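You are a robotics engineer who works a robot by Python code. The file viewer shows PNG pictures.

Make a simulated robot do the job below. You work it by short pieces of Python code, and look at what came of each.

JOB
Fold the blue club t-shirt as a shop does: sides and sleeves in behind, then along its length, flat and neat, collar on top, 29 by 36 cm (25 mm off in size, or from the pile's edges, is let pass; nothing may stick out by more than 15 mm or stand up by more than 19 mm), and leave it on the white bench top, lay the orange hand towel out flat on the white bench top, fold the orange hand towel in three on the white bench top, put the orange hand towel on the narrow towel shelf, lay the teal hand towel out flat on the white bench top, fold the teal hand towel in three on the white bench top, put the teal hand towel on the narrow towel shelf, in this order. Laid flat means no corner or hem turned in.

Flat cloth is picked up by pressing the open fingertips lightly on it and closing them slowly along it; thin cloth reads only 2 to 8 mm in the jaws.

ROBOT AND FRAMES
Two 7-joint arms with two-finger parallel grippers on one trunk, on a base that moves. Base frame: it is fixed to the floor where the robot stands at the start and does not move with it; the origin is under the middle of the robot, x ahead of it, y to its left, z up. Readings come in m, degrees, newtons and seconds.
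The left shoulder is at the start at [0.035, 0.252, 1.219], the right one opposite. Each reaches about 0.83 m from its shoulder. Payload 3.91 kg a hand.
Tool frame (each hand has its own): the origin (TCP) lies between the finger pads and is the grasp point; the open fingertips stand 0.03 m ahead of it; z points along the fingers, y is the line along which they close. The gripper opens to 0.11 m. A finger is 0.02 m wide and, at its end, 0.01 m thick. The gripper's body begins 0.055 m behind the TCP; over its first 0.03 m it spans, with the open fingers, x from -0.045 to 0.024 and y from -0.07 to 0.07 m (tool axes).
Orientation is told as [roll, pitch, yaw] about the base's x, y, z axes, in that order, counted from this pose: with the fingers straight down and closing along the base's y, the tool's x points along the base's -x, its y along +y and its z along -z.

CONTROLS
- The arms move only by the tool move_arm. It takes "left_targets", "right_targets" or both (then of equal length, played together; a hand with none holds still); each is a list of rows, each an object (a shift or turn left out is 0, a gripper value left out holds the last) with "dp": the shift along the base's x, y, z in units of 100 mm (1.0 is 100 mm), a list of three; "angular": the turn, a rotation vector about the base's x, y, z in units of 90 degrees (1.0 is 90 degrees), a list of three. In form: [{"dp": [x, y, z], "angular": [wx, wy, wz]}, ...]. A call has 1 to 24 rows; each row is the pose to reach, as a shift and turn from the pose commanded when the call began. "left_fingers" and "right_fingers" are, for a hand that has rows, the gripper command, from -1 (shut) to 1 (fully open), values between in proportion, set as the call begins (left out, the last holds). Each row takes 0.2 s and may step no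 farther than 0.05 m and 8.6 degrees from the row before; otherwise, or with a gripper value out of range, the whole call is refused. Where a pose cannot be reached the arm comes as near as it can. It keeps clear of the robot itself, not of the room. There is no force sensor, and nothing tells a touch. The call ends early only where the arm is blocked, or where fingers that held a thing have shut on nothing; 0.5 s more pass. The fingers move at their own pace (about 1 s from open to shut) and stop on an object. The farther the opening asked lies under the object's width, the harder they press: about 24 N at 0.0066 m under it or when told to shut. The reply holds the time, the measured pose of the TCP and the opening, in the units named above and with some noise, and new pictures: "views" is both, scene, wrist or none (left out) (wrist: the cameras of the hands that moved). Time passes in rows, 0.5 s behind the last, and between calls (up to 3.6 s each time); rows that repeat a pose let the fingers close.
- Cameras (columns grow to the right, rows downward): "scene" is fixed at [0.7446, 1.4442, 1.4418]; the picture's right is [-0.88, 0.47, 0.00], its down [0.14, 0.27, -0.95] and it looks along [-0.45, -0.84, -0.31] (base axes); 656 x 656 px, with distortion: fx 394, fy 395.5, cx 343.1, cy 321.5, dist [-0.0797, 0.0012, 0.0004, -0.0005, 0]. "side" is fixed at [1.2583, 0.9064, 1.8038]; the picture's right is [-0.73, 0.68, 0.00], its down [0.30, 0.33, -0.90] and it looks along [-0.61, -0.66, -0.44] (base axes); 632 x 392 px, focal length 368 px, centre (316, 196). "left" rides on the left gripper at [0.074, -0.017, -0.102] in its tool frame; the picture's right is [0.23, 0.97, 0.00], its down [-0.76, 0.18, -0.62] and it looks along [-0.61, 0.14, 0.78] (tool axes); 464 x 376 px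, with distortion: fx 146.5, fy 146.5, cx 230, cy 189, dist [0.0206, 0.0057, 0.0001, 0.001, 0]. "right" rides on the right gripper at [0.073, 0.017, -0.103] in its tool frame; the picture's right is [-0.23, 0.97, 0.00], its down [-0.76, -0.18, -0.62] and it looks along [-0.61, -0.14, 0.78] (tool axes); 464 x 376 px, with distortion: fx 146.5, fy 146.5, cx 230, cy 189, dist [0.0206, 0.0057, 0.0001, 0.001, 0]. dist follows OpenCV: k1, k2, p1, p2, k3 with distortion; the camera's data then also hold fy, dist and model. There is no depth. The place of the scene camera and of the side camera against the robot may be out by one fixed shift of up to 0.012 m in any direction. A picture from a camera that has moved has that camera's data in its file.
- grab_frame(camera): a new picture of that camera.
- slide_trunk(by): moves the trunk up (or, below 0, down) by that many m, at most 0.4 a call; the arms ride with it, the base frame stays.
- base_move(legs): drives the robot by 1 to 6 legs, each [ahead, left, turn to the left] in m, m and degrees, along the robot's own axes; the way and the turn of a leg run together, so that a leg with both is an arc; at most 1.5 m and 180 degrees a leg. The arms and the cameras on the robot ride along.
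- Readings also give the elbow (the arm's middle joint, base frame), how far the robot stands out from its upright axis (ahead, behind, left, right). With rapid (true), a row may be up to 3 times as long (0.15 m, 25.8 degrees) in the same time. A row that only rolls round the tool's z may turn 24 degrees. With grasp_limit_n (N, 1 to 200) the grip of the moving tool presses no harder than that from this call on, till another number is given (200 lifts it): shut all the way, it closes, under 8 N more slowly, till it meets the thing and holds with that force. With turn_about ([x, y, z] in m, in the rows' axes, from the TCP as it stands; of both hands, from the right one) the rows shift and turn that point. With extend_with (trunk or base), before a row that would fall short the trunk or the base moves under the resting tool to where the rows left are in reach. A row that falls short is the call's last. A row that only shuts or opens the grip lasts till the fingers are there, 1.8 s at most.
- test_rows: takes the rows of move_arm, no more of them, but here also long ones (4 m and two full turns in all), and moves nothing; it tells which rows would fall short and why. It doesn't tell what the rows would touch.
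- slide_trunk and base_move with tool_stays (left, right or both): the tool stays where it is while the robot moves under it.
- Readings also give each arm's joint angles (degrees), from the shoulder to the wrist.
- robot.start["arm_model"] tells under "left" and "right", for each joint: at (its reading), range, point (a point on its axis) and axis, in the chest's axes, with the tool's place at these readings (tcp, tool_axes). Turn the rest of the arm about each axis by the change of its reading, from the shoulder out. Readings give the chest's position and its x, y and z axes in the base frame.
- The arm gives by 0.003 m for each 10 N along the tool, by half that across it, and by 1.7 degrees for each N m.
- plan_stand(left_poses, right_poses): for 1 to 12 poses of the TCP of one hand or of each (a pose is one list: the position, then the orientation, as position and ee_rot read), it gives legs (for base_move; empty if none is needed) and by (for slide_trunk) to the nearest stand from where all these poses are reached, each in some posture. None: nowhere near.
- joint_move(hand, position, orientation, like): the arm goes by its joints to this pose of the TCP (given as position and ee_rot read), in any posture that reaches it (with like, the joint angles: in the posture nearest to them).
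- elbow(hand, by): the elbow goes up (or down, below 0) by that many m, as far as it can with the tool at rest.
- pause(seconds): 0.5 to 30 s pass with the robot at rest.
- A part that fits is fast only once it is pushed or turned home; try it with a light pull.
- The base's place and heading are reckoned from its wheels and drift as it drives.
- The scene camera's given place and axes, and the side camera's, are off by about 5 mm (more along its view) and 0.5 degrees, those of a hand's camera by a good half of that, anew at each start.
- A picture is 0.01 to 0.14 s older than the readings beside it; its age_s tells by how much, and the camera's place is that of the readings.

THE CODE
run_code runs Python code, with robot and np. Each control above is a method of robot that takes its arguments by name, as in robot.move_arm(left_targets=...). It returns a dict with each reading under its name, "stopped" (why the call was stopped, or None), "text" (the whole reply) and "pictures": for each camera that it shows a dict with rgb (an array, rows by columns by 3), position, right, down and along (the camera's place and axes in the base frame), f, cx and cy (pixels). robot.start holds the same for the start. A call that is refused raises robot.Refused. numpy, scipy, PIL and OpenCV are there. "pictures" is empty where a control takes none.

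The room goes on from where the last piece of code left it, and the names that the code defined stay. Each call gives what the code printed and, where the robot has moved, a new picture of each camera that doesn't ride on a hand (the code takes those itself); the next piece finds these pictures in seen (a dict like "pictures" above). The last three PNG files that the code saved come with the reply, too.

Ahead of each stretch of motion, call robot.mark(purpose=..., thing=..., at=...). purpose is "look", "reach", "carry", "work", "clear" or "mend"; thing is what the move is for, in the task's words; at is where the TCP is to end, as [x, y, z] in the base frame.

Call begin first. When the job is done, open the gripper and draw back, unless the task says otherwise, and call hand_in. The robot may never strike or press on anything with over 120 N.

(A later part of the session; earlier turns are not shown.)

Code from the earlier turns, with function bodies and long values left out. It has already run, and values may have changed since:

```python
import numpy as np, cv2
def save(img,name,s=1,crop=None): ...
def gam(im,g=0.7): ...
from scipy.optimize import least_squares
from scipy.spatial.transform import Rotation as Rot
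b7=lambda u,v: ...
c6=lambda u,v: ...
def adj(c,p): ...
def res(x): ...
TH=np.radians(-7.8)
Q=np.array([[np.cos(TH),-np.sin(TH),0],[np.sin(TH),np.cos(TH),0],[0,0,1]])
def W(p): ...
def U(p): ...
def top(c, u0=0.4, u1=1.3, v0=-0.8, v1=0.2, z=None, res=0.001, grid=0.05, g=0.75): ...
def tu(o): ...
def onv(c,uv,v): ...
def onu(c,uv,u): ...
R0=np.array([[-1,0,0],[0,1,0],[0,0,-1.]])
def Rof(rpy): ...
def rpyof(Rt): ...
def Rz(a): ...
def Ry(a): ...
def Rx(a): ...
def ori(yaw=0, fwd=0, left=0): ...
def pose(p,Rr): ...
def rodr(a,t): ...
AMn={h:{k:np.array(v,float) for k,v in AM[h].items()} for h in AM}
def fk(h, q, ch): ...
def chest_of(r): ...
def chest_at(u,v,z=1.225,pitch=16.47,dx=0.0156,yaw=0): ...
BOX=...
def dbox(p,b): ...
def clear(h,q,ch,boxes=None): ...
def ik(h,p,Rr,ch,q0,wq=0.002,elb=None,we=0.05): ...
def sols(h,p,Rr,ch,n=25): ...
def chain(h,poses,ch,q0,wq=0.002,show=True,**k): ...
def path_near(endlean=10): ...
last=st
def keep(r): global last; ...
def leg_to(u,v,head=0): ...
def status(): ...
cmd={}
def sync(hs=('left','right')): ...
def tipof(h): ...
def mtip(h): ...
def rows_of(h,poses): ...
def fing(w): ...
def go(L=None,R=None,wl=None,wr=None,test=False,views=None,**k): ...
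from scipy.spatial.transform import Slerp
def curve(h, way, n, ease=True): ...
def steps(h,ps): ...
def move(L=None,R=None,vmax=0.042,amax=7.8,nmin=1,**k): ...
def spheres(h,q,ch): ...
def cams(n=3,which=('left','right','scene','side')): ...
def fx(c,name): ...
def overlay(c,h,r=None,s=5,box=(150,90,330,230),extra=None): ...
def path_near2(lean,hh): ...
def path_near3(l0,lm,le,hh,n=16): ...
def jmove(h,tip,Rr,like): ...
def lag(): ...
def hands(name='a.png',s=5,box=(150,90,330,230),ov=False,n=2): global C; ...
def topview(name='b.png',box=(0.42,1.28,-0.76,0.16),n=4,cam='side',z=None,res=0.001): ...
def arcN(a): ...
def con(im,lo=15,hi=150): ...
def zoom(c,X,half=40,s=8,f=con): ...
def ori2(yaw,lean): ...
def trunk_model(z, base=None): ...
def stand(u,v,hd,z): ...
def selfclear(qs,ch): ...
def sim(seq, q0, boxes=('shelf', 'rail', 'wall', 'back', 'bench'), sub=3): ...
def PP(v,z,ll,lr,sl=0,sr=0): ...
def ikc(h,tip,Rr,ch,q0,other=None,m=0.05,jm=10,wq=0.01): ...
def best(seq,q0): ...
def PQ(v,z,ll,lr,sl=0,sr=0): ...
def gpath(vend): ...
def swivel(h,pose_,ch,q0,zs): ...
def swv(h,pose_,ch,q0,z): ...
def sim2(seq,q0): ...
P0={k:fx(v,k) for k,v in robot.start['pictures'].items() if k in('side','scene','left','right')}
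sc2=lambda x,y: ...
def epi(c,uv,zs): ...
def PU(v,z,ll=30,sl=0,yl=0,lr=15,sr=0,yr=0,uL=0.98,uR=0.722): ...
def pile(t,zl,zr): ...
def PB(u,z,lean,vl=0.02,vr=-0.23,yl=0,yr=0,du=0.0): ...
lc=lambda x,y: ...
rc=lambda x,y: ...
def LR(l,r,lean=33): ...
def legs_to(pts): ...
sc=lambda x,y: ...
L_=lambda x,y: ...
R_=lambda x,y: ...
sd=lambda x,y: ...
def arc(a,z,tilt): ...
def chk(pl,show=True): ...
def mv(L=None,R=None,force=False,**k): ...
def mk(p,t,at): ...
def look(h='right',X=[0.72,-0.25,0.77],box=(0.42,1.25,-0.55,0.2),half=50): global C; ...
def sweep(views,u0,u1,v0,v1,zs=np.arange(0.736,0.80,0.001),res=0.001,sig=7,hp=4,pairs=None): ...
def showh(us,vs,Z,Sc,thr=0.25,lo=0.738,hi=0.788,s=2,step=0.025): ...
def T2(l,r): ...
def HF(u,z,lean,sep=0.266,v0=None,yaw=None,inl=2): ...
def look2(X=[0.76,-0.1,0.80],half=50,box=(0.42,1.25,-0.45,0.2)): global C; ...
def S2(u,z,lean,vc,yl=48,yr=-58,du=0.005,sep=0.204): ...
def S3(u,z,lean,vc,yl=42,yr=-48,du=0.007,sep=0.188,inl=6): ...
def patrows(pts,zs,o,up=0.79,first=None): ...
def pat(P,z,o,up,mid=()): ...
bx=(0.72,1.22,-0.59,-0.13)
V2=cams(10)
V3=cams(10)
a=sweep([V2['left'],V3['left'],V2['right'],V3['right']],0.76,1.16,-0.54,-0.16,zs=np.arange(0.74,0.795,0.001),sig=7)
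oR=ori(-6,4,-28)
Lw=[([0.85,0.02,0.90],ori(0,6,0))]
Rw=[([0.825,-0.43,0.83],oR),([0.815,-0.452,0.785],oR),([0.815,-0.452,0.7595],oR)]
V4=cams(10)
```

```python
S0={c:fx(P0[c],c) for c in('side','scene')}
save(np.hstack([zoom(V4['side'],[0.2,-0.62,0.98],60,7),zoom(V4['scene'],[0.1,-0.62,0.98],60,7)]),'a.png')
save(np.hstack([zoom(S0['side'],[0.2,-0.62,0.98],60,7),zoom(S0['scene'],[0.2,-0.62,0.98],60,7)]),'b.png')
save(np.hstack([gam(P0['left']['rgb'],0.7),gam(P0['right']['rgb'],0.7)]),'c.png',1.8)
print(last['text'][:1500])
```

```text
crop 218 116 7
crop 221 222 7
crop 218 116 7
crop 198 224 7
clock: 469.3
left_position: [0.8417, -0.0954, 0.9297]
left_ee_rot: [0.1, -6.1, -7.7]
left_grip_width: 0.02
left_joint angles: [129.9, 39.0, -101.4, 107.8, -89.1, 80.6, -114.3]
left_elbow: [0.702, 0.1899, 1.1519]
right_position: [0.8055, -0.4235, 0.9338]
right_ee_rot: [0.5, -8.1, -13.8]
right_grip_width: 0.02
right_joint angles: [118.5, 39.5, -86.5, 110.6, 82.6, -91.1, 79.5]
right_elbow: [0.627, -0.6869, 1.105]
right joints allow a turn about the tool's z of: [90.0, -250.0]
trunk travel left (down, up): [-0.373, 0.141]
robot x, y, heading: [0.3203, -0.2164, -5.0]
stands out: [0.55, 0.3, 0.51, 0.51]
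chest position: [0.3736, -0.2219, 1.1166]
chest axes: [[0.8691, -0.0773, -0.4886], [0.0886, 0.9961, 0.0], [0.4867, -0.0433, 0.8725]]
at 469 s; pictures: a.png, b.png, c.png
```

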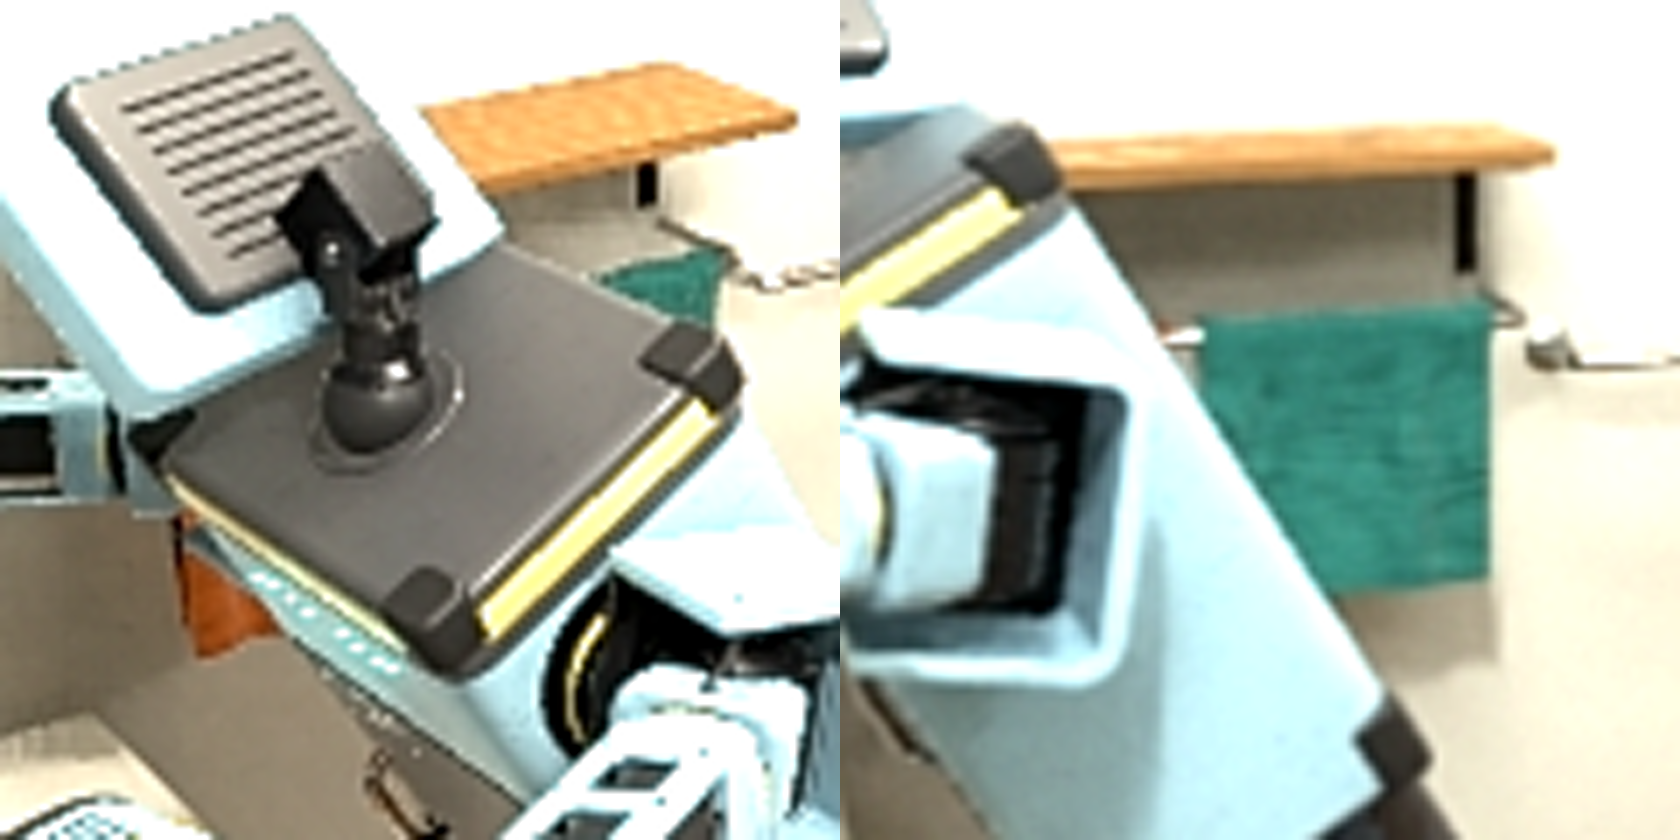

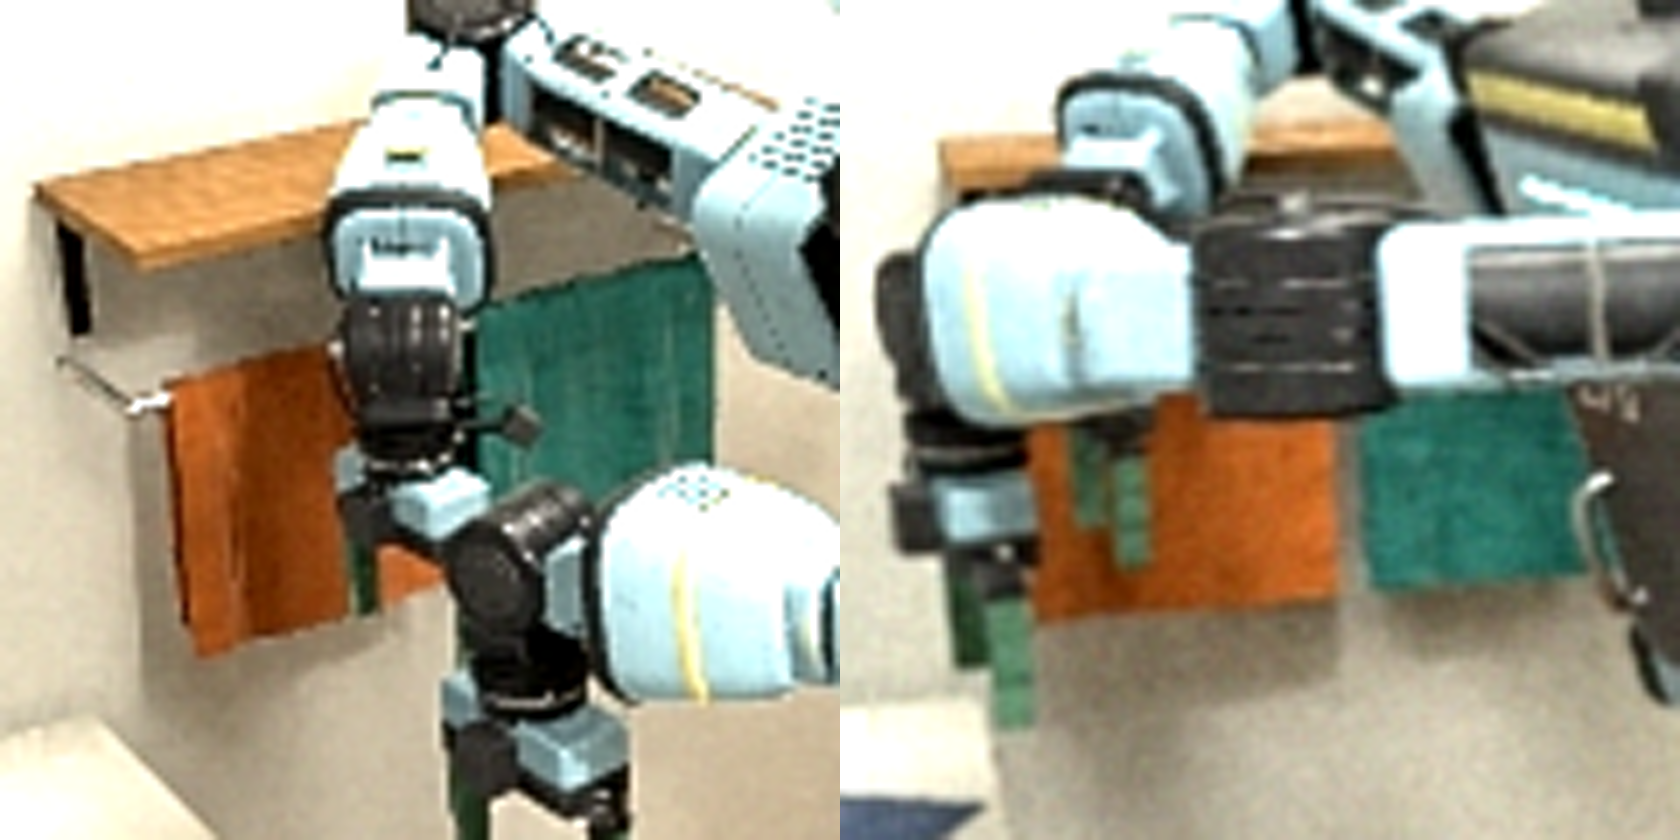

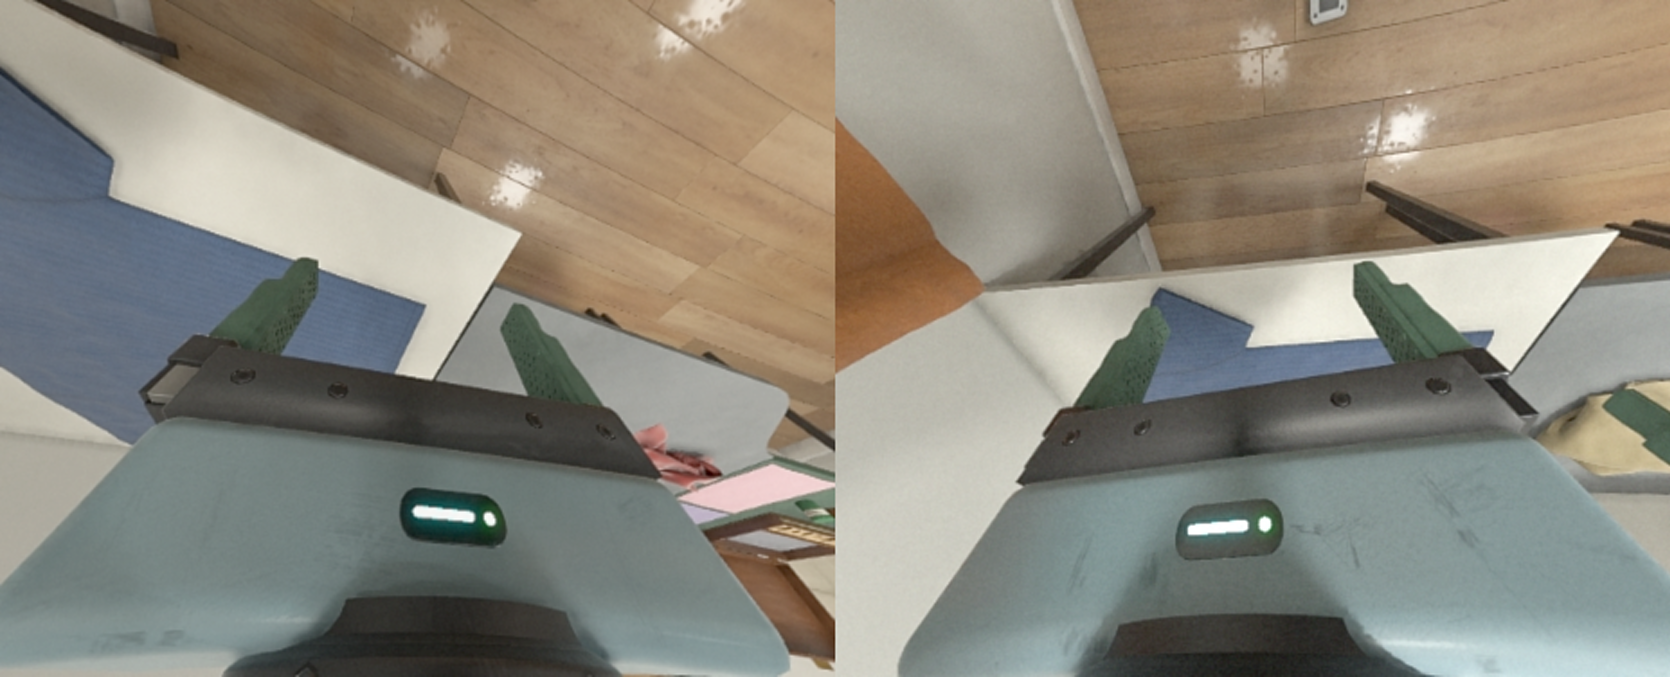

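```python
def og(hd,pitch,yaw=90,roll=0): return Rz(hd)@Ry(-pitch)@Rz(yaw+roll)@R0
def rel(sd,x,y,z): 
    a=np.radians(sd[2]); return [sd[0]+x*np.cos(a)-y*np.sin(a),sd[1]+x*np.sin(a)+y*np.cos(a),z]
def clear2(h,q,ch,skip=()):
    c,r=spheres(h,q,ch); o={}
    for k,b in BOX.items():
        d=dbox(c,b)-r
        if k=='bench': o['bench']=round(float(d[:12].min()),3); o['benchH']=round(float(d[12:].min()),3)
        else: o[k]=round(float(d.min()),3)
    return o
def sim3(seq,q0,prev=None,n=6,thr=0.04,store=None):
    q={h:np.array(q0[h],float) for h in q0}
    for it in seq:
        sd_,pl,pr=it[:3]; worst={}; mx={h:np.zeros(7) for h in q}; mn6={h:999 for h in q}; err=0
        def note(ch):
            for h in q:
                mx[h]=np.maximum(mx[h],np.abs(q[h])); mn6[h]=min(mn6[h],abs(q[h][5]))
                for kk,vv in clear2(h,q[h],ch).items(): worst[h[0]+kk]=min(worst.get(h[0]+kk,9),vv)
            for kk,vv in selfclear(q,ch).items(): worst[kk]=min(worst.get(kk,9),vv)
        ride=pl is None
        for t in (np.arange(1,n+1)/n if prev else [1]):
            ch=stand(*(np.array(sd_) if not prev else np.array(prev[0])*(1-t)+np.array(sd_)*t))
            if not ride:
                for k,(h,p) in enumerate((('left',pl),('right',pr))):
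                    tip,Rr=np.array(p[0],float),p[1]
                    if prev:
                        tip=np.array(prev[k+1][0])*(1-t)+tip*t; Rr=Slerp([0,1],Rot.from_matrix([prev[k+1][1],p[1]]))(t).as_matrix()
                    q[h],e,ea,eb=ik(h,tip-0.03*Rr[:,2],Rr,ch,q[h]); err=max(err,e)
            note(ch)
        if ride:
            ps=[]
            for h in('left','right'):
                a,b,_=fk(h,q[h],ch); ps.append((a+0.03*b[:,2],b))
            pl,pr=ps
        if len(it)>3:
            for h,z in it[3].items():
                z0=fk(h,q[h],ch)[2][3][2]
                for zz in np.linspace(z0,z,5)[1:]: q[h]=swv(h,pl if h=='left' else pr,ch,q[h],zz); note(ch)
        print(tuple(round(float(x),3) for x in sd_),np.round(pl[0],2),np.round(pr[0],2),'ERR %.3f'%err if err>0.002 else '',{k:v for k,v in worst.items() if v<(0.0 if 'benchH' in k else thr)})
        print('      ',' '.join('%s %s j6 %d-%d j4<%d %s'%(h[0],q[h].round().astype(int),mn6[h],mx[h][5],mx[h][3],fk(h,q[h],ch)[2][3].round(2)) for h in q))
        prev=(sd_,pl,pr)
        if store is not None: store.append((dict(q),prev))
    return q,prev
def now():
    x,y,hd=last['robot x, y, heading']; p=U([x,y,0]); sd=(p[0],p[1],hd-np.degrees(TH),U(last['chest position'])[2])
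    q={h:np.array(last[h+'_joint angles'],float) for h in('left','right')}
    return q,(sd,(tipof('left'),cmd['left'][1]),(tipof('right'),cmd['right'][1]))
q0,pv=now(); print(pv[0]); print(cmd['left'][1].round(2), ori(0,6,0).round(2))
cz=1.117
Ms=(0.26,-0.135,0,cz); Ns=(0.10,0.02,-3,cz); Ts=(0.08,0.0,-80,cz)
def pair(sd,x,z,pitch,sep=0.21,yc=0,toe=0): return (rel(sd,x,yc+sep/2,z),og(sd[2]-toe,pitch)),(rel(sd,x,yc-sep/2,z),og(sd[2]+toe,pitch))
seq=[(Ms,None,None),(Ns,None,None),(Ns,*pair(Ns,0.52,0.90,45)),(Ns,*pair(Ns,0.50,0.90,90),{'left':0.92,'right':0.92}),(Ts,None,None),
(Ts,([0.385,-0.53,0.82],og(-80,115)),([0.19,-0.53,0.82],og(-85,115))),
(Ts,([0.395,-0.615,0.85],og(-80,125)),([0.19,-0.615,0.85],og(-85,125))),
(Ts,([0.36,-0.42,0.95],og(-80,100)),([0.155,-0.44,0.95],og(-85,100))),
(Ts,*pair(Ts,0.48,1.25,85)),(Ns,None,None),
(Ns,([0.94,0.095,1.21],og(0,80)),([0.94,-0.115,1.21],og(0,80))),
(Ns,([0.50,0.095,0.75],og(0,60)),([0.50,-0.115,0.75],og(0,60)))]
_=sim3(seq,q0,pv)
```

```text
(np.float64(0.3467053831777868), np.float64(-0.17092813482731273), np.float64(2.8), np.float64(1.1166))
[[-0.99 -0.    0.1 ]
 [-0.    1.   -0.  ]
 [-0.1  -0.   -0.99]] [[-0.99  0.    0.1 ]
 [ 0.    1.    0.  ]
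 [-0.1   0.   -0.99]]
(0.26, -0.135, 0.0, 1.117) [0.77 0.03 0.91] [ 0.76 -0.3   0.91]  {'rshelf': 0.026}
       l [ 130   39 -101  108  -89   81 -114] j6 80-80 j4<107 [0.6  0.3  1.16] r [118  40 -86 111  83 -91  80] j6 91-91 j4<110 [ 0.6  -0.58  1.11]
(0.1, 0.02, -3.0, 1.117) [0.62 0.16 0.91] [ 0.59 -0.17  0.91]  {'rshelf': 0.018}
       l [ 130   39 -101  108  -89   81 -114] j6 80-80 j4<107 [0.46 0.44 1.16] r [118  40 -86 111  83 -91  80] j6 91-91 j4<110 [ 0.42 -0.44  1.11]
(0.1, 0.02, -3.0, 1.117) [0.62 0.1  0.9 ] [ 0.61 -0.11  0.9 ]  {}
       l [ 112   34  -94  128 -143   91    5] j6 71-91 j4<127 [0.48 0.41 1.07] r [ 129   31 -112  128   42  -81   17] j6 81-92 j4<127 [ 0.44 -0.4   1.15]
(0.1, 0.02, -3.0, 1.117) [0.6 0.1 0.9] [ 0.59 -0.11  0.9 ] ERR 0.013 {'lchest': 0.021, 'lhead': 0.013}
       l [ 134   -2 -146  128 -163  114   65] j6 93-113 j4<133 [0.5  0.22 1.17] r [ 79  34 -95 129 -42 -96   0] j6 86-112 j4<133 [ 0.37 -0.41  0.92]
(0.08, 0.0, -80.0, 1.117) [ 0.26 -0.48  0.9 ] [ 0.06 -0.51  0.9 ]  {'lchest': 0.021, 'lhead': 0.014}
       l [ 134   -2 -146  128 -163  114   65] j6 113-113 j4<128 [ 0.37 -0.35  1.17] r [ 79  34 -95 129 -42 -96   0] j6 96-96 j4<128 [-0.28 -0.36  0.92]
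(0.08, 0.0, -80.0, 1.117) [ 0.38 -0.53  0.82] [ 0.19 -0.53  0.82] ERR 0.045 {'lchest': 0.029, 'lhead': 0.024, 'arms': -0.038}
       l [ 117    4 -145   97 -162  113   67] j6 112-112 j4<124 [ 0.41 -0.35  1.07] r [  73    3 -102   73  -67  -99   21] j6 96-99 j4<121 [-0.1  -0.33  0.86]
(0.08, 0.0, -80.0, 1.117) [ 0.4  -0.62  0.85] [ 0.19 -0.62  0.85] ERR 0.044 {'lrail': 0.016, 'arms': -0.039}
       l [ 114    0 -145   77 -162  111   68] j6 111-112 j4<94 [ 0.38 -0.35  1.06] r [  78   -2 -101   52  -69  -93   35] j6 93-98 j4<70 [-0.07 -0.35  0.89]
(0.08, 0.0, -80.0, 1.117) [ 0.36 -0.42  0.95] [ 0.16 -0.44  0.95] ERR 0.047 {'lhead': 0.035, 'arms': -0.027}
       l [ 144   13 -145  142 -162  113   61] j6 112-112 j4<141 [ 0.45 -0.31  1.23] r [  78   10  -98  120  -57 -113  -14] j6 95-112 j4<120 [-0.14 -0.36  0.89]
(0.08, 0.0, -80.0, 1.117) [ 0.27 -0.45  1.25] [ 0.06 -0.49  1.25] ERR 0.045 {'lchest': -0.0, 'lhead': -0.06, 'rchest': -0.025, 'rhead': -0.06, 'arms': 0.017}
       l [ 138   30  -70  137 -144  112   -6] j6 98-112 j4<141 [ 0.53 -0.27  1.22] r [  86  -21  -25  137  -32 -113  -90] j6 110-112 j4<141 [ 0.02 -0.36  0.97]
(0.1, 0.02, -3.0, 1.117) [0.58 0.1  1.25] [ 0.58 -0.11  1.25]  {'lhead': -0.06, 'rchest': 0.006, 'rhead': -0.06}
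       l [ 138   30  -70  137 -144  112   -6] j6 111-111 j4<136 [0.47 0.4  1.22] r [  86  -21  -25  137  -32 -113  -90] j6 112-112 j4<137 [ 0.43 -0.12  0.97]
(0.1, 0.02, -3.0, 1.117) [0.94 0.1  1.21] [ 0.94 -0.12  1.21]  {'lhead': -0.06, 'rchest': 0.023, 'rhead': -0.06}
       l [ 128   13  -80   59 -154   55  -27] j6 54-101 j4<128 [0.51 0.3  1.17] r [106 -13  -6  53 -13 -53 -77] j6 52-102 j4<128 [ 0.48 -0.17  1.07]
(0.1, 0.02, -3.0, 1.117) [0.5  0.1  0.75] [ 0.5  -0.12  0.75]  {'rchest': -0.029}
       l [ 114   -1 -145  129 -162  109   65] j6 69-109 j4<131 [0.51 0.23 1.05] r [  2   1 -28 132 -34 -51 -66] j6 50-75 j4<132 [ 0.03 -0.22  0.8 ]
at 469 s; pictures: none, as the robot has not moved
```

```python
rng=np.random.default_rng(0)
def postures(h,p,sd,zs,n=14):
    ch=stand(*sd); lo,hi=AMn[h]['range'].T; P=np.array(p[0])-0.03*p[1][:,2]
    for z in zs:
        found=[]
        for k in range(n):
            x0=lo+(hi-lo)*(0.15+0.7*rng.random(7))
            def f(x):
                a,b,ps=fk(h,x,ch); return np.r_[(a-P)*10,Rot.from_matrix(b@p[1].T).as_rotvec()*2,(ps[3][2]-z)*3]
            s=least_squares(f,x0,bounds=(lo+1,hi-1),x_scale=30.,max_nfev=60)
            if s.cost<1e-5 and not any(np.abs(s.x-y).max()<5 for y in found): found.append(s.x)
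        for x in found:
            c={**clear2(h,x,ch),**selfclear({h:x},ch)}
            if min(v for k,v in c.items() if 'H' not in k)>0.0: print('  ',h[0],z,x.round().astype(int),fk(h,x,ch)[2][3].round(2),{k:v for k,v in c.items() if v<0.05})
Ts=(0.12,0.02,-82,cz); Ns=(0.08,0.0,0,cz)
for name,sd,pl_,pr_,zs in (('grasp',Ts,([0.395,-0.615,0.85],og(-82,122)),([0.19,-0.615,0.85],og(-82,122)),(0.84,0.88)),
    ('high',Ns,([0.94,0.095,1.21],og(0,85)),([0.94,-0.115,1.21],og(0,85)),(1.06,1.10)),
    ('end',Ns,([0.50,0.095,0.75],og(0,60)),([0.50,-0.115,0.75],og(0,60)),(0.82,0.9,1.0))):
    print(name); postures('left',pl_,sd,zs); postures('right',pr_,sd,zs)
```

```text
grasp
   l 0.88 [  71   26  -80   69  -86  -73 -135] [ 0.52 -0.21  0.88] {'bench': 0.001, 'benchH': 0.027}
   l 0.88 [ 71  26 -80  69  94  73  45] [ 0.52 -0.21  0.88] {'bench': 0.001, 'benchH': 0.027}
   r 0.84 [ 63   3 -69  60 -99 -70  34] [-0.08 -0.28  0.84] {'rchest': 0.048}
   r 0.84 [  63    3  -69   60   81   70 -146] [-0.08 -0.28  0.84] {'rchest': 0.048}
   r 0.88 [ 76   5 -93  60 -76 -84  35] [-0.09 -0.32  0.88] {}
high
   l 1.1 [114   1 -45  49   1 -48 134] [0.48 0.24 1.1 ] {'lchest': 0.044}
   r 1.06 [105 -13  -3  52 -19 -45 -75] [ 0.47 -0.18  1.06] {'rchest': 0.026, 'rhead': 0.047}
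   r 1.1 [114   5 -48  51   5 -48 -45] [ 0.48 -0.26  1.1 ] {}
end
   l 0.82 [ 45  30 -73 128 147  87 -16] [0.24 0.39 0.82] {'benchH': 0.039}
   l 0.9 [  76   30 -105  128  -20 -101 -170] [0.37 0.4  0.9 ] {'benchH': 0.039}
   l 0.9 [  76   30 -105  128  160  101   10] [0.37 0.4  0.9 ] {'benchH': 0.039}
   l 1.0 [ 103   17 -132  128   -1 -106 -141] [0.45 0.33 1.  ] {'benchH': 0.039}
   r 0.82 [ 40  32 -67 130 -34 -83 -19] [ 0.22 -0.41  0.82] {'benchH': 0.039}
   r 0.9 [  74   35 -103  130  -22  -98    8] [ 0.35 -0.42  0.9 ] {'benchH': 0.039}
   r 1.0 [ 102   22 -133  130   -4 -105   38] [ 0.45 -0.35  1.  ] {'benchH': 0.039}
at 469 s; pictures: none, as the robot has not moved
```

```python
def ogL(hd,p): return og(hd,p,-90)
def ogR(hd,p): return og(hd,p,90)
def pair(sd,x,z,pitch,sep=0.21,yc=0,toe=0): return (rel(sd,x,yc+sep/2,z),ogL(sd[2]-toe,pitch)),(rel(sd,x,yc-sep/2,z),ogR(sd[2]+toe,pitch))
def sol(h,p,sd,z,seed): 
    q=np.array(seed,float)
    for i in range(3): q=swv(h,p,stand(*sd),q,z)
    return q
Ns=(0.08,0.02,-3,cz)
pc=pair(Ns,0.60,0.92,100,sep=0.24)
qc={'left':sol('left',pc[0],Ns,0.85,[50,10,-60,100,-50,-60,0]),'right':sol('right',pc[1],Ns,0.85,[50,10,-60,100,-50,-60,0])}
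for Ts in((0.05,0.03,-74,cz),(0.09,0.06,-76,cz)):
    seq=[(Ns,*pc),(Ts,None,None),
    (Ts,([0.365,-0.53,0.83],ogL(-76,115)),([0.175,-0.53,0.83],ogR(-80,115))),
    (Ts,([0.39,-0.62,0.845],ogL(-76,118)),([0.19,-0.62,0.845],ogR(-80,118))),
    (Ts,([0.36,-0.48,0.95],ogL(-76,105)),([0.16,-0.49,0.95],ogR(-78,105))),
    (Ts,*pair(Ts,0.55,1.10,105,yc=0.05)),(Ts,*pair(Ts,0.54,1.24,110,yc=0.0)),(Ns,None,None),
    (Ns,([0.94,0.095,1.21],ogL(0,90)),([0.94,-0.115,1.21],ogR(0,90))),
    (Ns,([0.72,0.095,0.98],ogL(0,80)),([0.72,-0.115,0.98],ogR(0,80))),
    (Ns,([0.50,0.095,0.75],ogL(0,62)),([0.50,-0.115,0.75],ogR(0,62)))]
    _=sim3(seq,qc); print()
```

```text
(0.08, 0.02, -3.0, 1.117) [0.69 0.11 0.92] [ 0.67 -0.13  0.92]  {}
       l [ 58  28 -60 111 -56 -63  -6] j6 62-62 j4<111 [0.33 0.39 0.85] r [ 58  28 -60 111 -56 -63  -6] j6 62-62 j4<111 [ 0.29 -0.38  0.85]
(0.05, 0.03, -74.0, 1.117) [ 0.33 -0.51  0.92] [ 0.1  -0.58  0.92]  {}
       l [ 58  28 -60 111 -56 -63  -6] j6 62-62 j4<111 [ 0.49 -0.09  0.85] r [ 58  28 -60 111 -56 -63  -6] j6 62-62 j4<111 [-0.26 -0.3   0.85]
(0.05, 0.03, -74.0, 1.117) [ 0.36 -0.53  0.83] [ 0.18 -0.53  0.83]  {'lbench': 0.02}
       l [ 59  26 -68  81 -90 -64  35] j6 59-64 j4<107 [ 0.47 -0.09  0.84] r [ 56   9 -72  77 -89 -77  18] j6 64-76 j4<107 [-0.15 -0.27  0.82]
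(0.05, 0.03, -74.0, 1.117) [ 0.39 -0.62  0.84] [ 0.19 -0.62  0.84]  {'lbench': 0.022}
       l [ 71  16 -69  56 -94 -61  50] j6 61-63 j4<77 [ 0.43 -0.17  0.87] r [ 67   3 -70  57 -89 -72  31] j6 72-75 j4<74 [-0.11 -0.31  0.85]
(0.05, 0.03, -74.0, 1.117) [ 0.36 -0.48  0.95] [ 0.16 -0.49  0.95]  {'lbench': 0.039}
       l [ 60  39 -63 119 -58 -64   0] j6 57-63 j4<119 [ 0.53 -0.06  0.88] r [ 55  14 -67 113 -69 -75 -16] j6 70-75 j4<113 [-0.18 -0.27  0.82]
(0.05, 0.03, -74.0, 1.117) [ 0.35 -0.46  1.1 ] [ 0.15 -0.51  1.1 ]  {}
       l [ 73  37 -56 136 -35 -77 -24] j6 65-77 j4<136 [ 0.54 -0.12  0.92] r [ 69  14 -56 127 -45 -77 -36] j6 75-77 j4<126 [-0.16 -0.34  0.87]
(0.05, 0.03, -74.0, 1.117) [ 0.3  -0.46  1.24] [ 0.1  -0.52  1.24]  {'lhead': -0.033, 'rhead': -0.033}
       l [ 92  22 -52 133 -24 -88 -38] j6 79-88 j4<136 [ 0.49 -0.22  0.98] r [ 84  14 -44 133 -27 -83 -49] j6 78-83 j4<133 [-0.16 -0.39  0.94]
(0.08, 0.02, -3.0, 1.117) [0.62 0.1  1.24] [ 0.61 -0.11  1.24]  {'lhead': -0.033, 'rhead': -0.033}
       l [ 92  22 -52 133 -24 -88 -38] j6 88-88 j4<133 [0.46 0.35 0.98] r [ 84  14 -44 133 -27 -83 -49] j6 83-83 j4<133 [ 0.41 -0.31  0.94]
(0.08, 0.02, -3.0, 1.117) [0.94 0.1  1.21] [ 0.94 -0.12  1.21]  {'lhead': 0.006, 'rhead': 0.008}
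       l [111   6 -48  55  -5 -48 -38] j6 48-82 j4<124 [0.49 0.26 1.08] r [110   0 -39  49  -5 -40 -48] j6 40-77 j4<123 [ 0.47 -0.23  1.08]
(0.08, 0.02, -3.0, 1.117) [0.72 0.1  0.98] [ 0.72 -0.12  0.98]  {}
       l [ 75  23 -56 115 -18 -81 -28] j6 56-80 j4<114 [0.4  0.36 0.9 ] r [ 66  18 -44 114 -16 -70 -41] j6 49-70 j4<114 [ 0.34 -0.33  0.87]
(0.08, 0.02, -3.0, 1.117) [0.5  0.1  0.75] [ 0.5  -0.12  0.75]  {}
       l [ 44  29 -74 127 -38 -90 -14] j6 84-90 j4<127 [0.26 0.4  0.82] r [ 31  30 -57 129 -36 -73 -27] j6 72-75 j4<129 [ 0.15 -0.38  0.81]

(0.08, 0.02, -3.0, 1.117) [0.69 0.11 0.92] [ 0.67 -0.13  0.92]  {}
       l [ 58  28 -60 111 -56 -63  -6] j6 62-62 j4<111 [0.33 0.39 0.85] r [ 58  28 -60 111 -56 -63  -6] j6 62-62 j4<111 [ 0.29 -0.38  0.85]
(0.09, 0.06, -76.0, 1.117) [ 0.35 -0.49  0.92] [ 0.12 -0.55  0.92]  {}
       l [ 58  28 -60 111 -56 -63  -6] j6 62-62 j4<111 [ 0.52 -0.07  0.85] r [ 58  28 -60 111 -56 -63  -6] j6 62-62 j4<111 [-0.23 -0.26  0.85]
(0.09, 0.06, -76.0, 1.117) [ 0.36 -0.53  0.83] [ 0.18 -0.53  0.83]  {'lbench': 0.015}
       l [ 61  20 -69  76 -89 -65  33] j6 60-65 j4<106 [ 0.48 -0.1   0.84] r [ 58  13 -71  78 -89 -73  22] j6 63-72 j4<107 [-0.14 -0.24  0.82]
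(0.09, 0.06, -76.0, 1.117) [ 0.39 -0.62  0.84] [ 0.19 -0.62  0.84]  {'lbench': 0.018}
       l [ 73  10 -70  48 -93 -63  50] j6 62-64 j4<72 [ 0.44 -0.17  0.88] r [ 68   6 -70  56 -90 -69  35] j6 68-72 j4<74 [-0.09 -0.28  0.86]
(0.09, 0.06, -76.0, 1.117) [ 0.36 -0.48  0.95] [ 0.16 -0.49  0.95]  {'lbench': 0.037}
       l [ 61  32 -63 115 -59 -66  -3] j6 59-65 j4<114 [ 0.54 -0.07  0.86] r [ 57  20 -65 115 -65 -72 -12] j6 66-71 j4<114 [-0.18 -0.25  0.83]
(0.09, 0.06, -76.0, 1.117) [ 0.37 -0.44  1.1 ] [ 0.17 -0.49  1.1 ]  {}
       l [ 72  36 -55 136 -35 -77 -25] j6 66-76 j4<136 [ 0.57 -0.1   0.91] r [ 71  15 -58 127 -45 -79 -35] j6 72-78 j4<126 [-0.14 -0.31  0.87]
(0.09, 0.06, -76.0, 1.117) [ 0.32 -0.44  1.24] [ 0.12 -0.49  1.24]  {'lhead': -0.033, 'rhead': -0.033}
       l [ 92  21 -51 133 -24 -88 -39] j6 78-87 j4<136 [ 0.52 -0.2   0.98] r [ 85  16 -45 133 -27 -84 -47] j6 79-84 j4<133 [-0.14 -0.36  0.95]
(0.08, 0.02, -3.0, 1.117) [0.62 0.1  1.24] [ 0.61 -0.11  1.24]  {'lhead': -0.033, 'rhead': -0.033}
       l [ 92  21 -51 133 -24 -88 -39] j6 87-87 j4<133 [0.46 0.35 0.98] r [ 85  16 -45 133 -27 -84 -47] j6 84-84 j4<133 [ 0.41 -0.32  0.95]
(0.08, 0.02, -3.0, 1.117) [0.94 0.1  1.21] [ 0.94 -0.12  1.21]  {'lhead': 0.006, 'rhead': 0.008}
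       l [111   5 -47  55  -6 -48 -39] j6 48-81 j4<124 [0.49 0.26 1.08] r [110   1 -40  49  -4 -40 -47] j6 40-77 j4<123 [ 0.47 -0.24  1.08]
(0.08, 0.02, -3.0, 1.117) [0.72 0.1  0.98] [ 0.72 -0.12  0.98]  {}
       l [ 74  22 -55 115 -19 -80 -29] j6 56-80 j4<114 [0.4  0.36 0.9 ] r [ 68  19 -46 114 -16 -71 -39] j6 49-70 j4<114 [ 0.35 -0.34  0.87]
(0.08, 0.02, -3.0, 1.117) [0.5  0.1  0.75] [ 0.5  -0.12  0.75]  {}
       l [ 43  28 -73 127 -38 -89 -15] j6 83-89 j4<127 [0.25 0.4  0.81] r [ 33  31 -59 129 -36 -74 -25] j6 73-76 j4<129 [ 0.16 -0.38  0.81]
at 469 s; pictures: none, as the robot has not moved
```

```python
mk('reach','orange hand towel',[0.29,-0.56,0.83])
Lw=[([0.87,0.08,0.93],ori(0,15,0))]; Rw=[([0.88,-0.16,0.93],ori(10,25,0))]
q0,pv=now()
st=[]; q1,pv1=sim3([(pv[0],Lw[0],Rw[0]),(Ms,None,None),(Ns,None,None)],q0,pv)
ch=stand(*Ns)
for h in('right','left'):
    w={}; zs=[]
    for t in np.linspace(0,1,15):
        qq=dict(q1); qq[h]=q1[h]*(1-t)+qc[h]*t
        if h=='left': qq['right']=qc['right']
        for k,v in {**clear2(h,qq[h],ch),**selfclear(qq,ch)}.items(): w[k]=min(w.get(k,9),v)
        a,b,_=fk(h,qq[h],ch); zs.append((a+0.03*b[:,2]).round(2).tolist())
    print(h,w,zs[::2])
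```

```text
(0.347, -0.171, 2.8, 1.117) [0.87 0.08 0.93] [ 0.88 -0.16  0.93]  {}
       l [ 132   49 -101  111  -95   78 -120] j6 78-80 j4<110 [0.63 0.33 1.16] r [122  16 -90 103  69 -90  80] j6 89-90 j4<109 [ 0.76 -0.47  1.13]
(0.26, -0.135, 0.0, 1.117) [0.79 0.09 0.93] [ 0.79 -0.15  0.93]  {}
       l [ 132   49 -101  111  -95   78 -120] j6 78-78 j4<110 [0.56 0.35 1.16] r [122  16 -90 103  69 -90  80] j6 89-89 j4<103 [ 0.65 -0.45  1.13]
(0.08, 0.02, -3.0, 1.117) [0.63 0.22 0.93] [ 0.61 -0.02  0.93]  {}
       l [ 132   49 -101  111  -95   78 -120] j6 78-78 j4<110 [0.41 0.49 1.16] r [122  16 -90 103  69 -90  80] j6 89-89 j4<103 [ 0.46 -0.32  1.13]
right {'shelf': 0.164, 'rail': 0.16, 'wall': 0.3, 'back': 0.582, 'bench': 0.083, 'benchH': 0.085, 'lchest': 0.16, 'lhead': 0.118, 'rchest': 0.075, 'rhead': 0.059, 'arms': 0.077} [[0.61, -0.02, 0.93], [0.65, -0.01, 0.92], [0.68, -0.01, 0.91], [0.7, -0.02, 0.91], [0.71, -0.05, 0.91], [0.71, -0.07, 0.91], [0.7, -0.1, 0.92], [0.67, -0.13, 0.92]]
left {'shelf': 0.562, 'rail': 0.594, 'wall': 0.728, 'back': 0.601, 'bench': 0.086, 'benchH': 0.085, 'lchest': 0.112, 'lhead': 0.118, 'rchest': 0.112, 'rhead': 0.24, 'arms': 0.066} [[0.63, 0.22, 0.93], [0.61, 0.1, 0.91], [0.58, 0.01, 0.92], [0.58, -0.05, 0.96], [0.6, -0.07, 1.0], [0.64, -0.04, 1.02], [0.67, 0.03, 0.99], [0.69, 0.11, 0.92]]
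at 469 s; pictures: none, as the robot has not moved
```

```python
r=mv(L=Lw,R=Rw,wl=0.04,wr=0.04)
r=keep(robot.base_move(legs=legs_to([Ms[:3],Ns[:3]]))); sync(); print(r['stopped']); status()
q0,pv=now(); Nn=pv[0]
pc=pair(Nn,0.60,0.92,100,sep=0.27)
qc={h:sol(h,p,Nn,0.86,qc[h]) for h,p in zip(('left','right'),pc)}; print(qc)
r=jmove('right',*pc[1],qc['right']); print(r['stopped'])
r=jmove('left',*pc[0],qc['left']); print(r['stopped']); status()
```

```text
rows 5 ok True err 0.0 {'left': ([133, 49, 101, 112, 95, 80, 119], [133, 49, -101, 112, -95, 79, -119]), 'right': ([123, 36, 90, 110, 81, 91, 81], [123, 16, -90, 104, 69, -90, 80])} {}
None
t 473.7 base [0.0804 0.0171] -2.8 chest [0.1334 0.0143 1.117 ] pitch 29.3
left tip [0.6253 0.2173 0.9293] rpy [  0.1 -14.9  -5.5] w 0.04 [ 132.   49. -100.  112.  -95.   79. -120.] elb [0.41 0.49 1.16] ('back', 0.602)
right tip [ 0.6118 -0.0233  0.9289] rpy [ -4.8 -24.6   5.4] w 0.04 [122.  16. -90. 104.  68. -91.  80.] elb [ 0.46 -0.32  1.13] ('shelf', 0.164)
{'left': array([ 59.5583,  31.493 , -61.6161, 112.4573, -54.7825, -63.5356,  -4.2094]), 'right': array([ 59.5291,  31.4925, -61.6171, 112.4602, -54.8017, -63.5456,  -4.2143])}
Traceback (most recent call last):
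  File "code236", line 6, in <module>
    r=jmove('right',*pc[1],qc['right']); print(r['stopped'])
  File "code20", line 4, in jmove
    r=keep(robot.joint_move(hand=h,position=[float(x) for x in W(p)],orientation=[float(x) for x in rpyof(Q@Rr)],like=[float(x) for x in like])); sync([h]); return r
           ~~~~~~~~~~~~~~~~^^^^^^^^^^^^^^^^^^^^^^^^^^^^^^^^^^^^^^^^^^^^^^^^^^^^^^^^^^^^^^^^^^^^^^^^^^^^^^^^^^^^^^^^^^^^^^^^^^^^^^^^^^^^^^^^^^^^
Refused: it found no way there; nothing moved
at 474 s; pictures: scene, side
```

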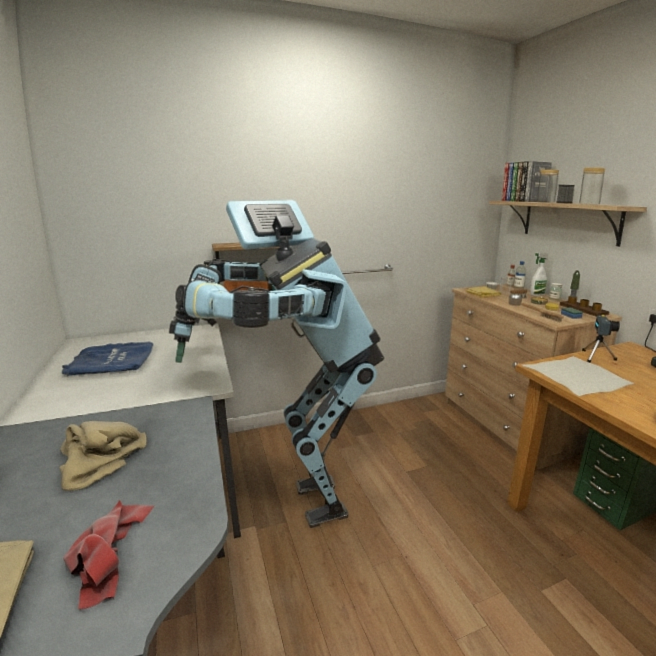

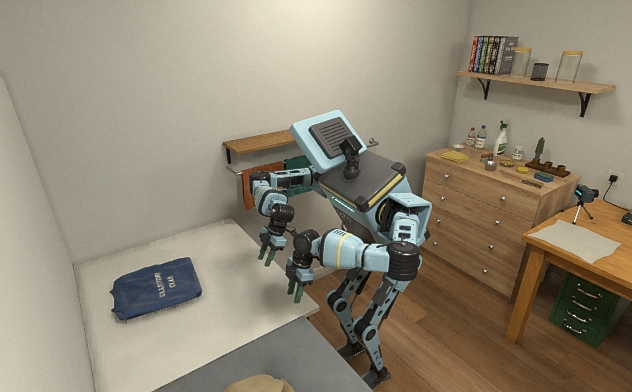

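```python
e=rpyof(Q@pc[1][1]); print(e, np.abs(Rz(e[2])@Ry(e[1])@Rx(e[0])@R0-Q@pc[1][1]).max())
q0,pv=now()
Lp=pv[1]
_=sim3([(Nn,Lp,(rel(Nn,0.62,-0.14,0.90),og(-3,45,45)),{'right':0.98}),(Nn,Lp,(rel(Nn,0.62,-0.16,0.92),ogR(-3,100)),{'right':0.86})],q0,pv)
_=sim3([(Nn,Lp,(rel(Nn,0.68,-0.18,0.93),ogR(-3,100)),{'right':0.88})],q0,pv,n=14)
pl=move(R=[(rel(Nn,0.68,-0.18,0.93),ogR(-3,100))],plan=True); chk(pl); go(R=pl['right'],test=True);
```

```text
[-100.    -0.    79.4] 3.885780586188048e-16
(0.08, 0.017, -2.8, 1.117) [0.63 0.22 0.93] [ 0.69 -0.15  0.9 ]  {}
       l [ 132   49 -101  111  -95   79 -120] j6 78-78 j4<110 [0.41 0.48 1.16] r [ 90  33 -65 110  29 -88  19] j6 69-88 j4<110 [ 0.39 -0.41  0.98]
(0.08, 0.017, -2.8, 1.117) [0.63 0.22 0.93] [ 0.69 -0.17  0.92]  {}
       l [ 132   49 -101  111  -95   79 -120] j6 78-78 j4<110 [0.41 0.48 1.16] r [ 58  33 -56 110 -54 -58  -3] j6 57-87 j4<116 [ 0.29 -0.4   0.86]
(0.08, 0.017, -2.8, 1.117) [0.63 0.22 0.93] [ 0.75 -0.2   0.93]  {}
       l [ 132   49 -101  111  -95   79 -120] j6 78-78 j4<110 [0.41 0.48 1.16] r [ 65  32 -56 100 -51 -52   0] j6 51-93 j4<109 [ 0.32 -0.4   0.88]
rows 17 ok True err 0.0 {'right': ([133, 21, 145, 111, 66, 94, 79], [129, 21, -145, 101, -17, -89, 53])} {}
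every row is in reach
at 474 s; pictures: scene, side
```

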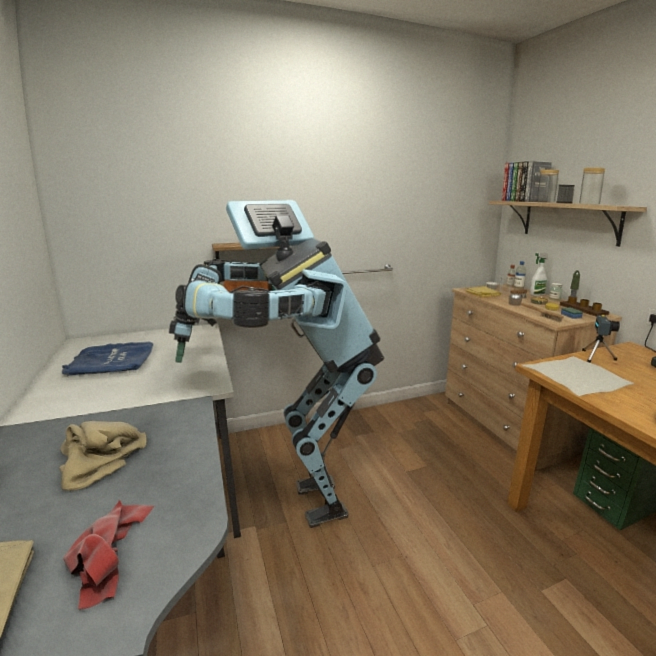

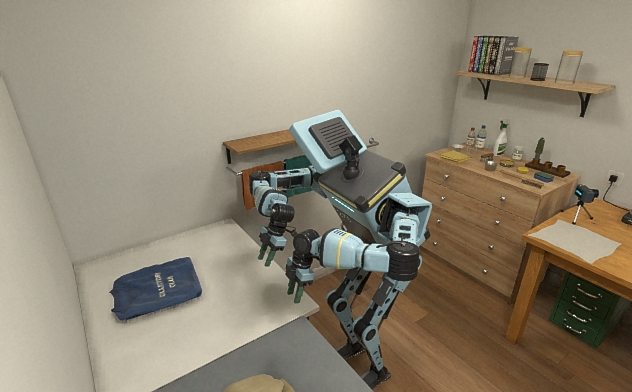

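```python
def jtry(h,cands,sd,seed):
    for x,y,z,pt,ez in cands:
        p=(rel(sd,x,y,z),(ogL if h=='left' else ogR)(sd[2],pt)); q=sol(h,p,sd,ez,seed)
        try:
            r=jmove(h,*p,q); print('ran',h,(x,y,z,pt,ez),q.round(),r['stopped']); return r
        except robot.Refused as e: print('refused',(x,y,z,pt,ez),e)
r=jtry('right',[(0.66,-0.16,0.92,100,0.88),(0.66,-0.18,0.90,90,0.88),(0.68,-0.2,0.88,80,0.9),(0.66,-0.2,0.87,60,0.92)],Nn,qc['right']); status()
```

```text
refused (0.66, -0.16, 0.92, 100, 0.88) it found no way there; nothing moved
ran right (0.66, -0.18, 0.9, 90, 0.88) [ 63.  34. -56. 106. -37. -55.  -9.] None
t 477.6 base [0.08   0.0174] -2.8 chest [0.132  0.0156 1.1169] pitch 29.2
left tip [0.6243 0.218  0.9295] rpy [  0.1 -15.   -5.5] w 0.04 [ 132.   49. -100.  112.  -95.   79. -120.] elb [0.41 0.49 1.16] ('back', 0.603)
right tip [ 0.731  -0.1943  0.9005] rpy [-89.9  -0.   87.4] w 0.04 [ 68.  37. -61. 107. -36. -58.  -6.] elb [ 0.32 -0.42  0.9 ] ('rail', 0.115)
at 478 s; pictures: scene, side
```

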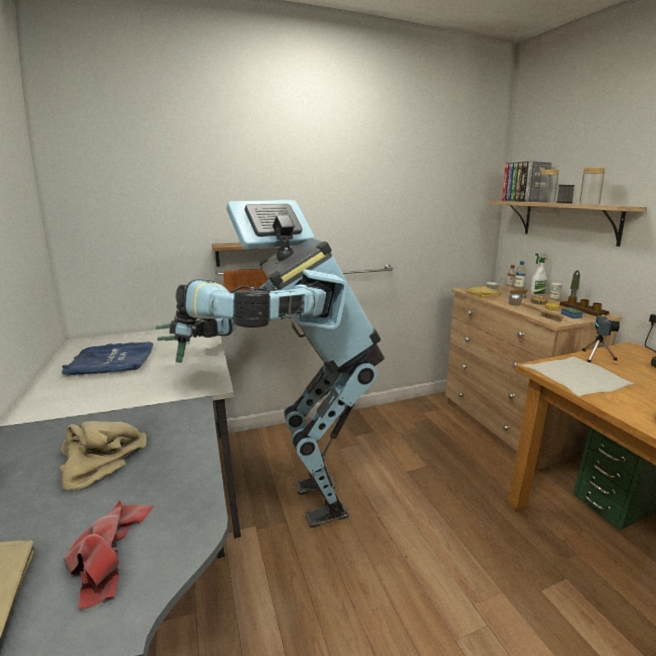

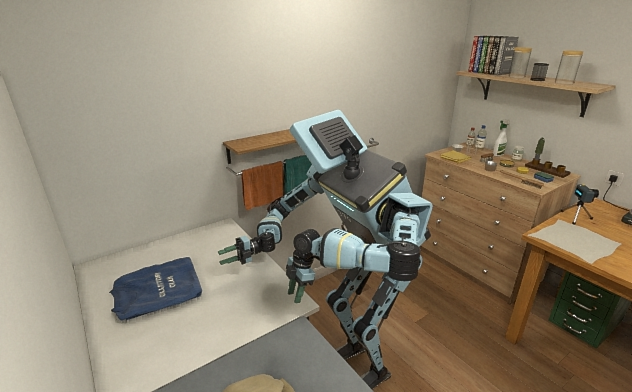

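```python
q0,pv=now(); ch=chest_of(last)
def jpath(h,x,y,z,pt,ez,sd,seed):
    p=(rel(sd,x,y,z),(ogL if h=='left' else ogR)(sd[2],pt)); q=sol(h,p,sd,ez,seed)
    P=np.array([fk(h,q0[h]*(1-t)+q*t,ch)[0] for t in np.linspace(0,1,21)]); d=P[-1]-P[0]
    tt=np.clip((P-P[0])@d/(d@d),0,1); dev=np.linalg.norm(P-P[0]-tt[:,None]*d,axis=1).max()
    w=min(min(selfclear({**q0,h:q0[h]*(1-t)+q*t},ch).values()) for t in np.linspace(0,1,15))
    return round(dev,3),round(min(P[0,2],P[-1,2])-P[:,2].min(),3),w,q.round()
c=[(0.60,0.13,0.90,90,0.88),(0.60,0.08,0.90,90,0.88),(0.62,0.05,0.90,90,0.88),(0.62,0.10,0.90,80,0.92),(0.62,0.02,0.90,90,0.9)]
for k in c: print(k,jpath('left',*k,Nn,qc['left']))
r=jtry('left',c[:3],Nn,qc['left']); status()
```

```text
(0.6, 0.13, 0.9, 90, 0.88) (np.float64(0.191), np.float64(0.0), 0.113, array([ 66.,  33., -67., 115., -40., -70.,  -8.]))
(0.6, 0.08, 0.9, 90, 0.88) (np.float64(0.172), np.float64(0.0), 0.109, array([ 70.,  26., -73., 111., -41., -75.,  -8.]))
(0.62, 0.05, 0.9, 90, 0.88) (np.float64(0.166), np.float64(0.0), 0.095, array([ 72.,  20., -73., 104., -40., -74.,  -8.]))
(0.62, 0.1, 0.9, 80, 0.92) (np.float64(0.192), np.float64(0.0), 0.113, array([ 79.,  30., -75., 112., -22., -78.,  -9.]))
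(0.62, 0.02, 0.9, 90, 0.9) (np.float64(0.15), np.float64(0.0), 0.083, array([ 78.,  16., -80., 100., -38., -79.,  -4.]))
ran left (0.6, 0.13, 0.9, 90, 0.88) [ 66.  33. -67. 115. -40. -70.  -8.] None
t 482.4 base [0.08   0.0175] -2.8 chest [0.1319 0.0155 1.1173] pitch 29.2
left tip [0.6856 0.1177 0.8999] rpy [ 89.9   0.1 -92.8] w 0.04 [ 88.  36. -93. 116. -33. -82.   8.] elb [0.41 0.43 0.96] ('back', 0.634)
right tip [ 0.7313 -0.1947  0.8998] rpy [-89.8   0.   87.4] w 0.04 [ 68.  37. -61. 107. -36. -58.  -5.] elb [ 0.32 -0.42  0.9 ] ('rail', 0.115)
at 482 s; pictures: scene, side
```

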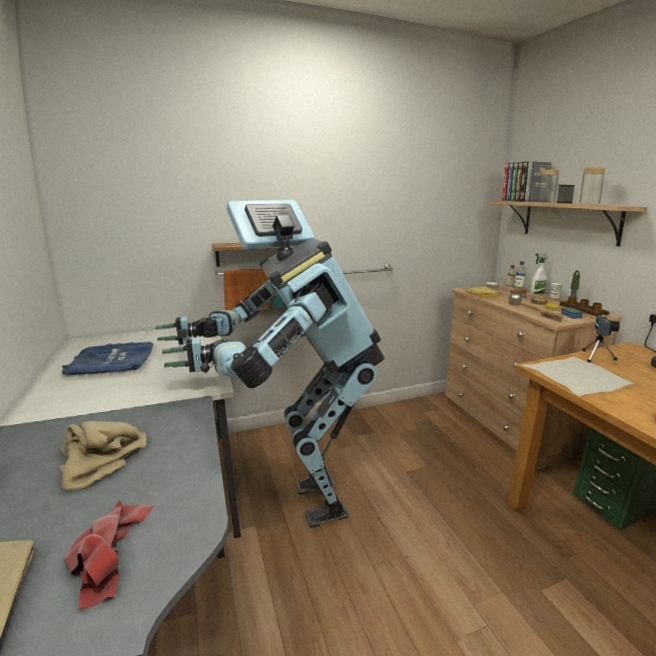

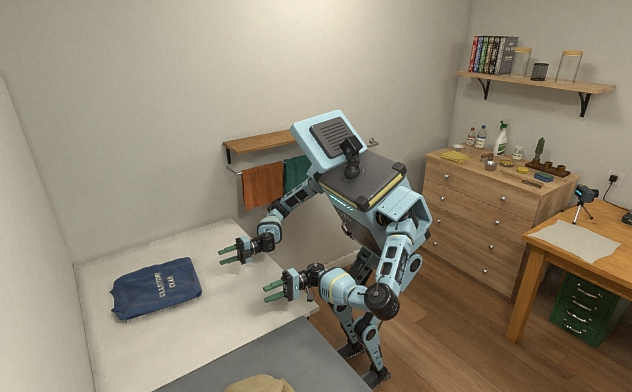

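```python
q0,pv=now()
Ts=(0.03,0.04,-74,cz)
pc=pair(Nn,0.575,0.89,100,sep=0.22,yc=0.03)
seq=[(Nn,*pc),(Ts,None,None),
    (Ts,([0.365,-0.53,0.83],ogL(-76,115)),([0.175,-0.53,0.83],ogR(-80,115))),
    (Ts,([0.39,-0.62,0.845],ogL(-76,118)),([0.19,-0.62,0.845],ogR(-80,118)))]
_=sim3(seq,q0,pv)
C=cams(6)
save(np.hstack([zoom(C['side'],[0.2,-0.62,0.98],50,8),zoom(C['scene'],[0.2,-0.62,0.98],50,8)]),'a.png')
```

```text
(0.08, 0.017, -2.8, 1.117) [0.66 0.13 0.89] [ 0.65 -0.09  0.89]  {}
       l [ 83  37 -97 113 -49 -85  15] j6 82-85 j4<114 [0.4  0.43 0.94] r [ 60  24 -69 108 -61 -70  -3] j6 59-69 j4<108 [ 0.3  -0.36  0.84]
(0.03, 0.04, -74.0, 1.117) [ 0.32 -0.47  0.89] [ 0.11 -0.53  0.89]  {}
       l [ 83  37 -97 113 -49 -85  15] j6 85-85 j4<113 [ 0.52 -0.13  0.94] r [ 60  24 -69 108 -61 -70  -3] j6 69-69 j4<108 [-0.25 -0.29  0.84]
(0.03, 0.04, -74.0, 1.117) [ 0.36 -0.53  0.83] [ 0.18 -0.53  0.83]  {}
       l [  81   28 -101   79  -68  -82   42] j6 81-83 j4<108 [ 0.48 -0.15  0.91] r [ 61   6 -77  72 -85 -79  20] j6 70-79 j4<103 [-0.15 -0.27  0.83]
(0.03, 0.04, -74.0, 1.117) [ 0.39 -0.62  0.84] [ 0.19 -0.62  0.84]  {}
       l [  85   16 -100   51  -69  -73   56] j6 73-80 j4<75 [ 0.43 -0.2   0.92] r [ 71  -1 -75  49 -85 -74  34] j6 73-78 j4<68 [-0.1  -0.3   0.87]
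crop 228 126 8
crop 213 233 8
at 482 s; pictures: a.png
```

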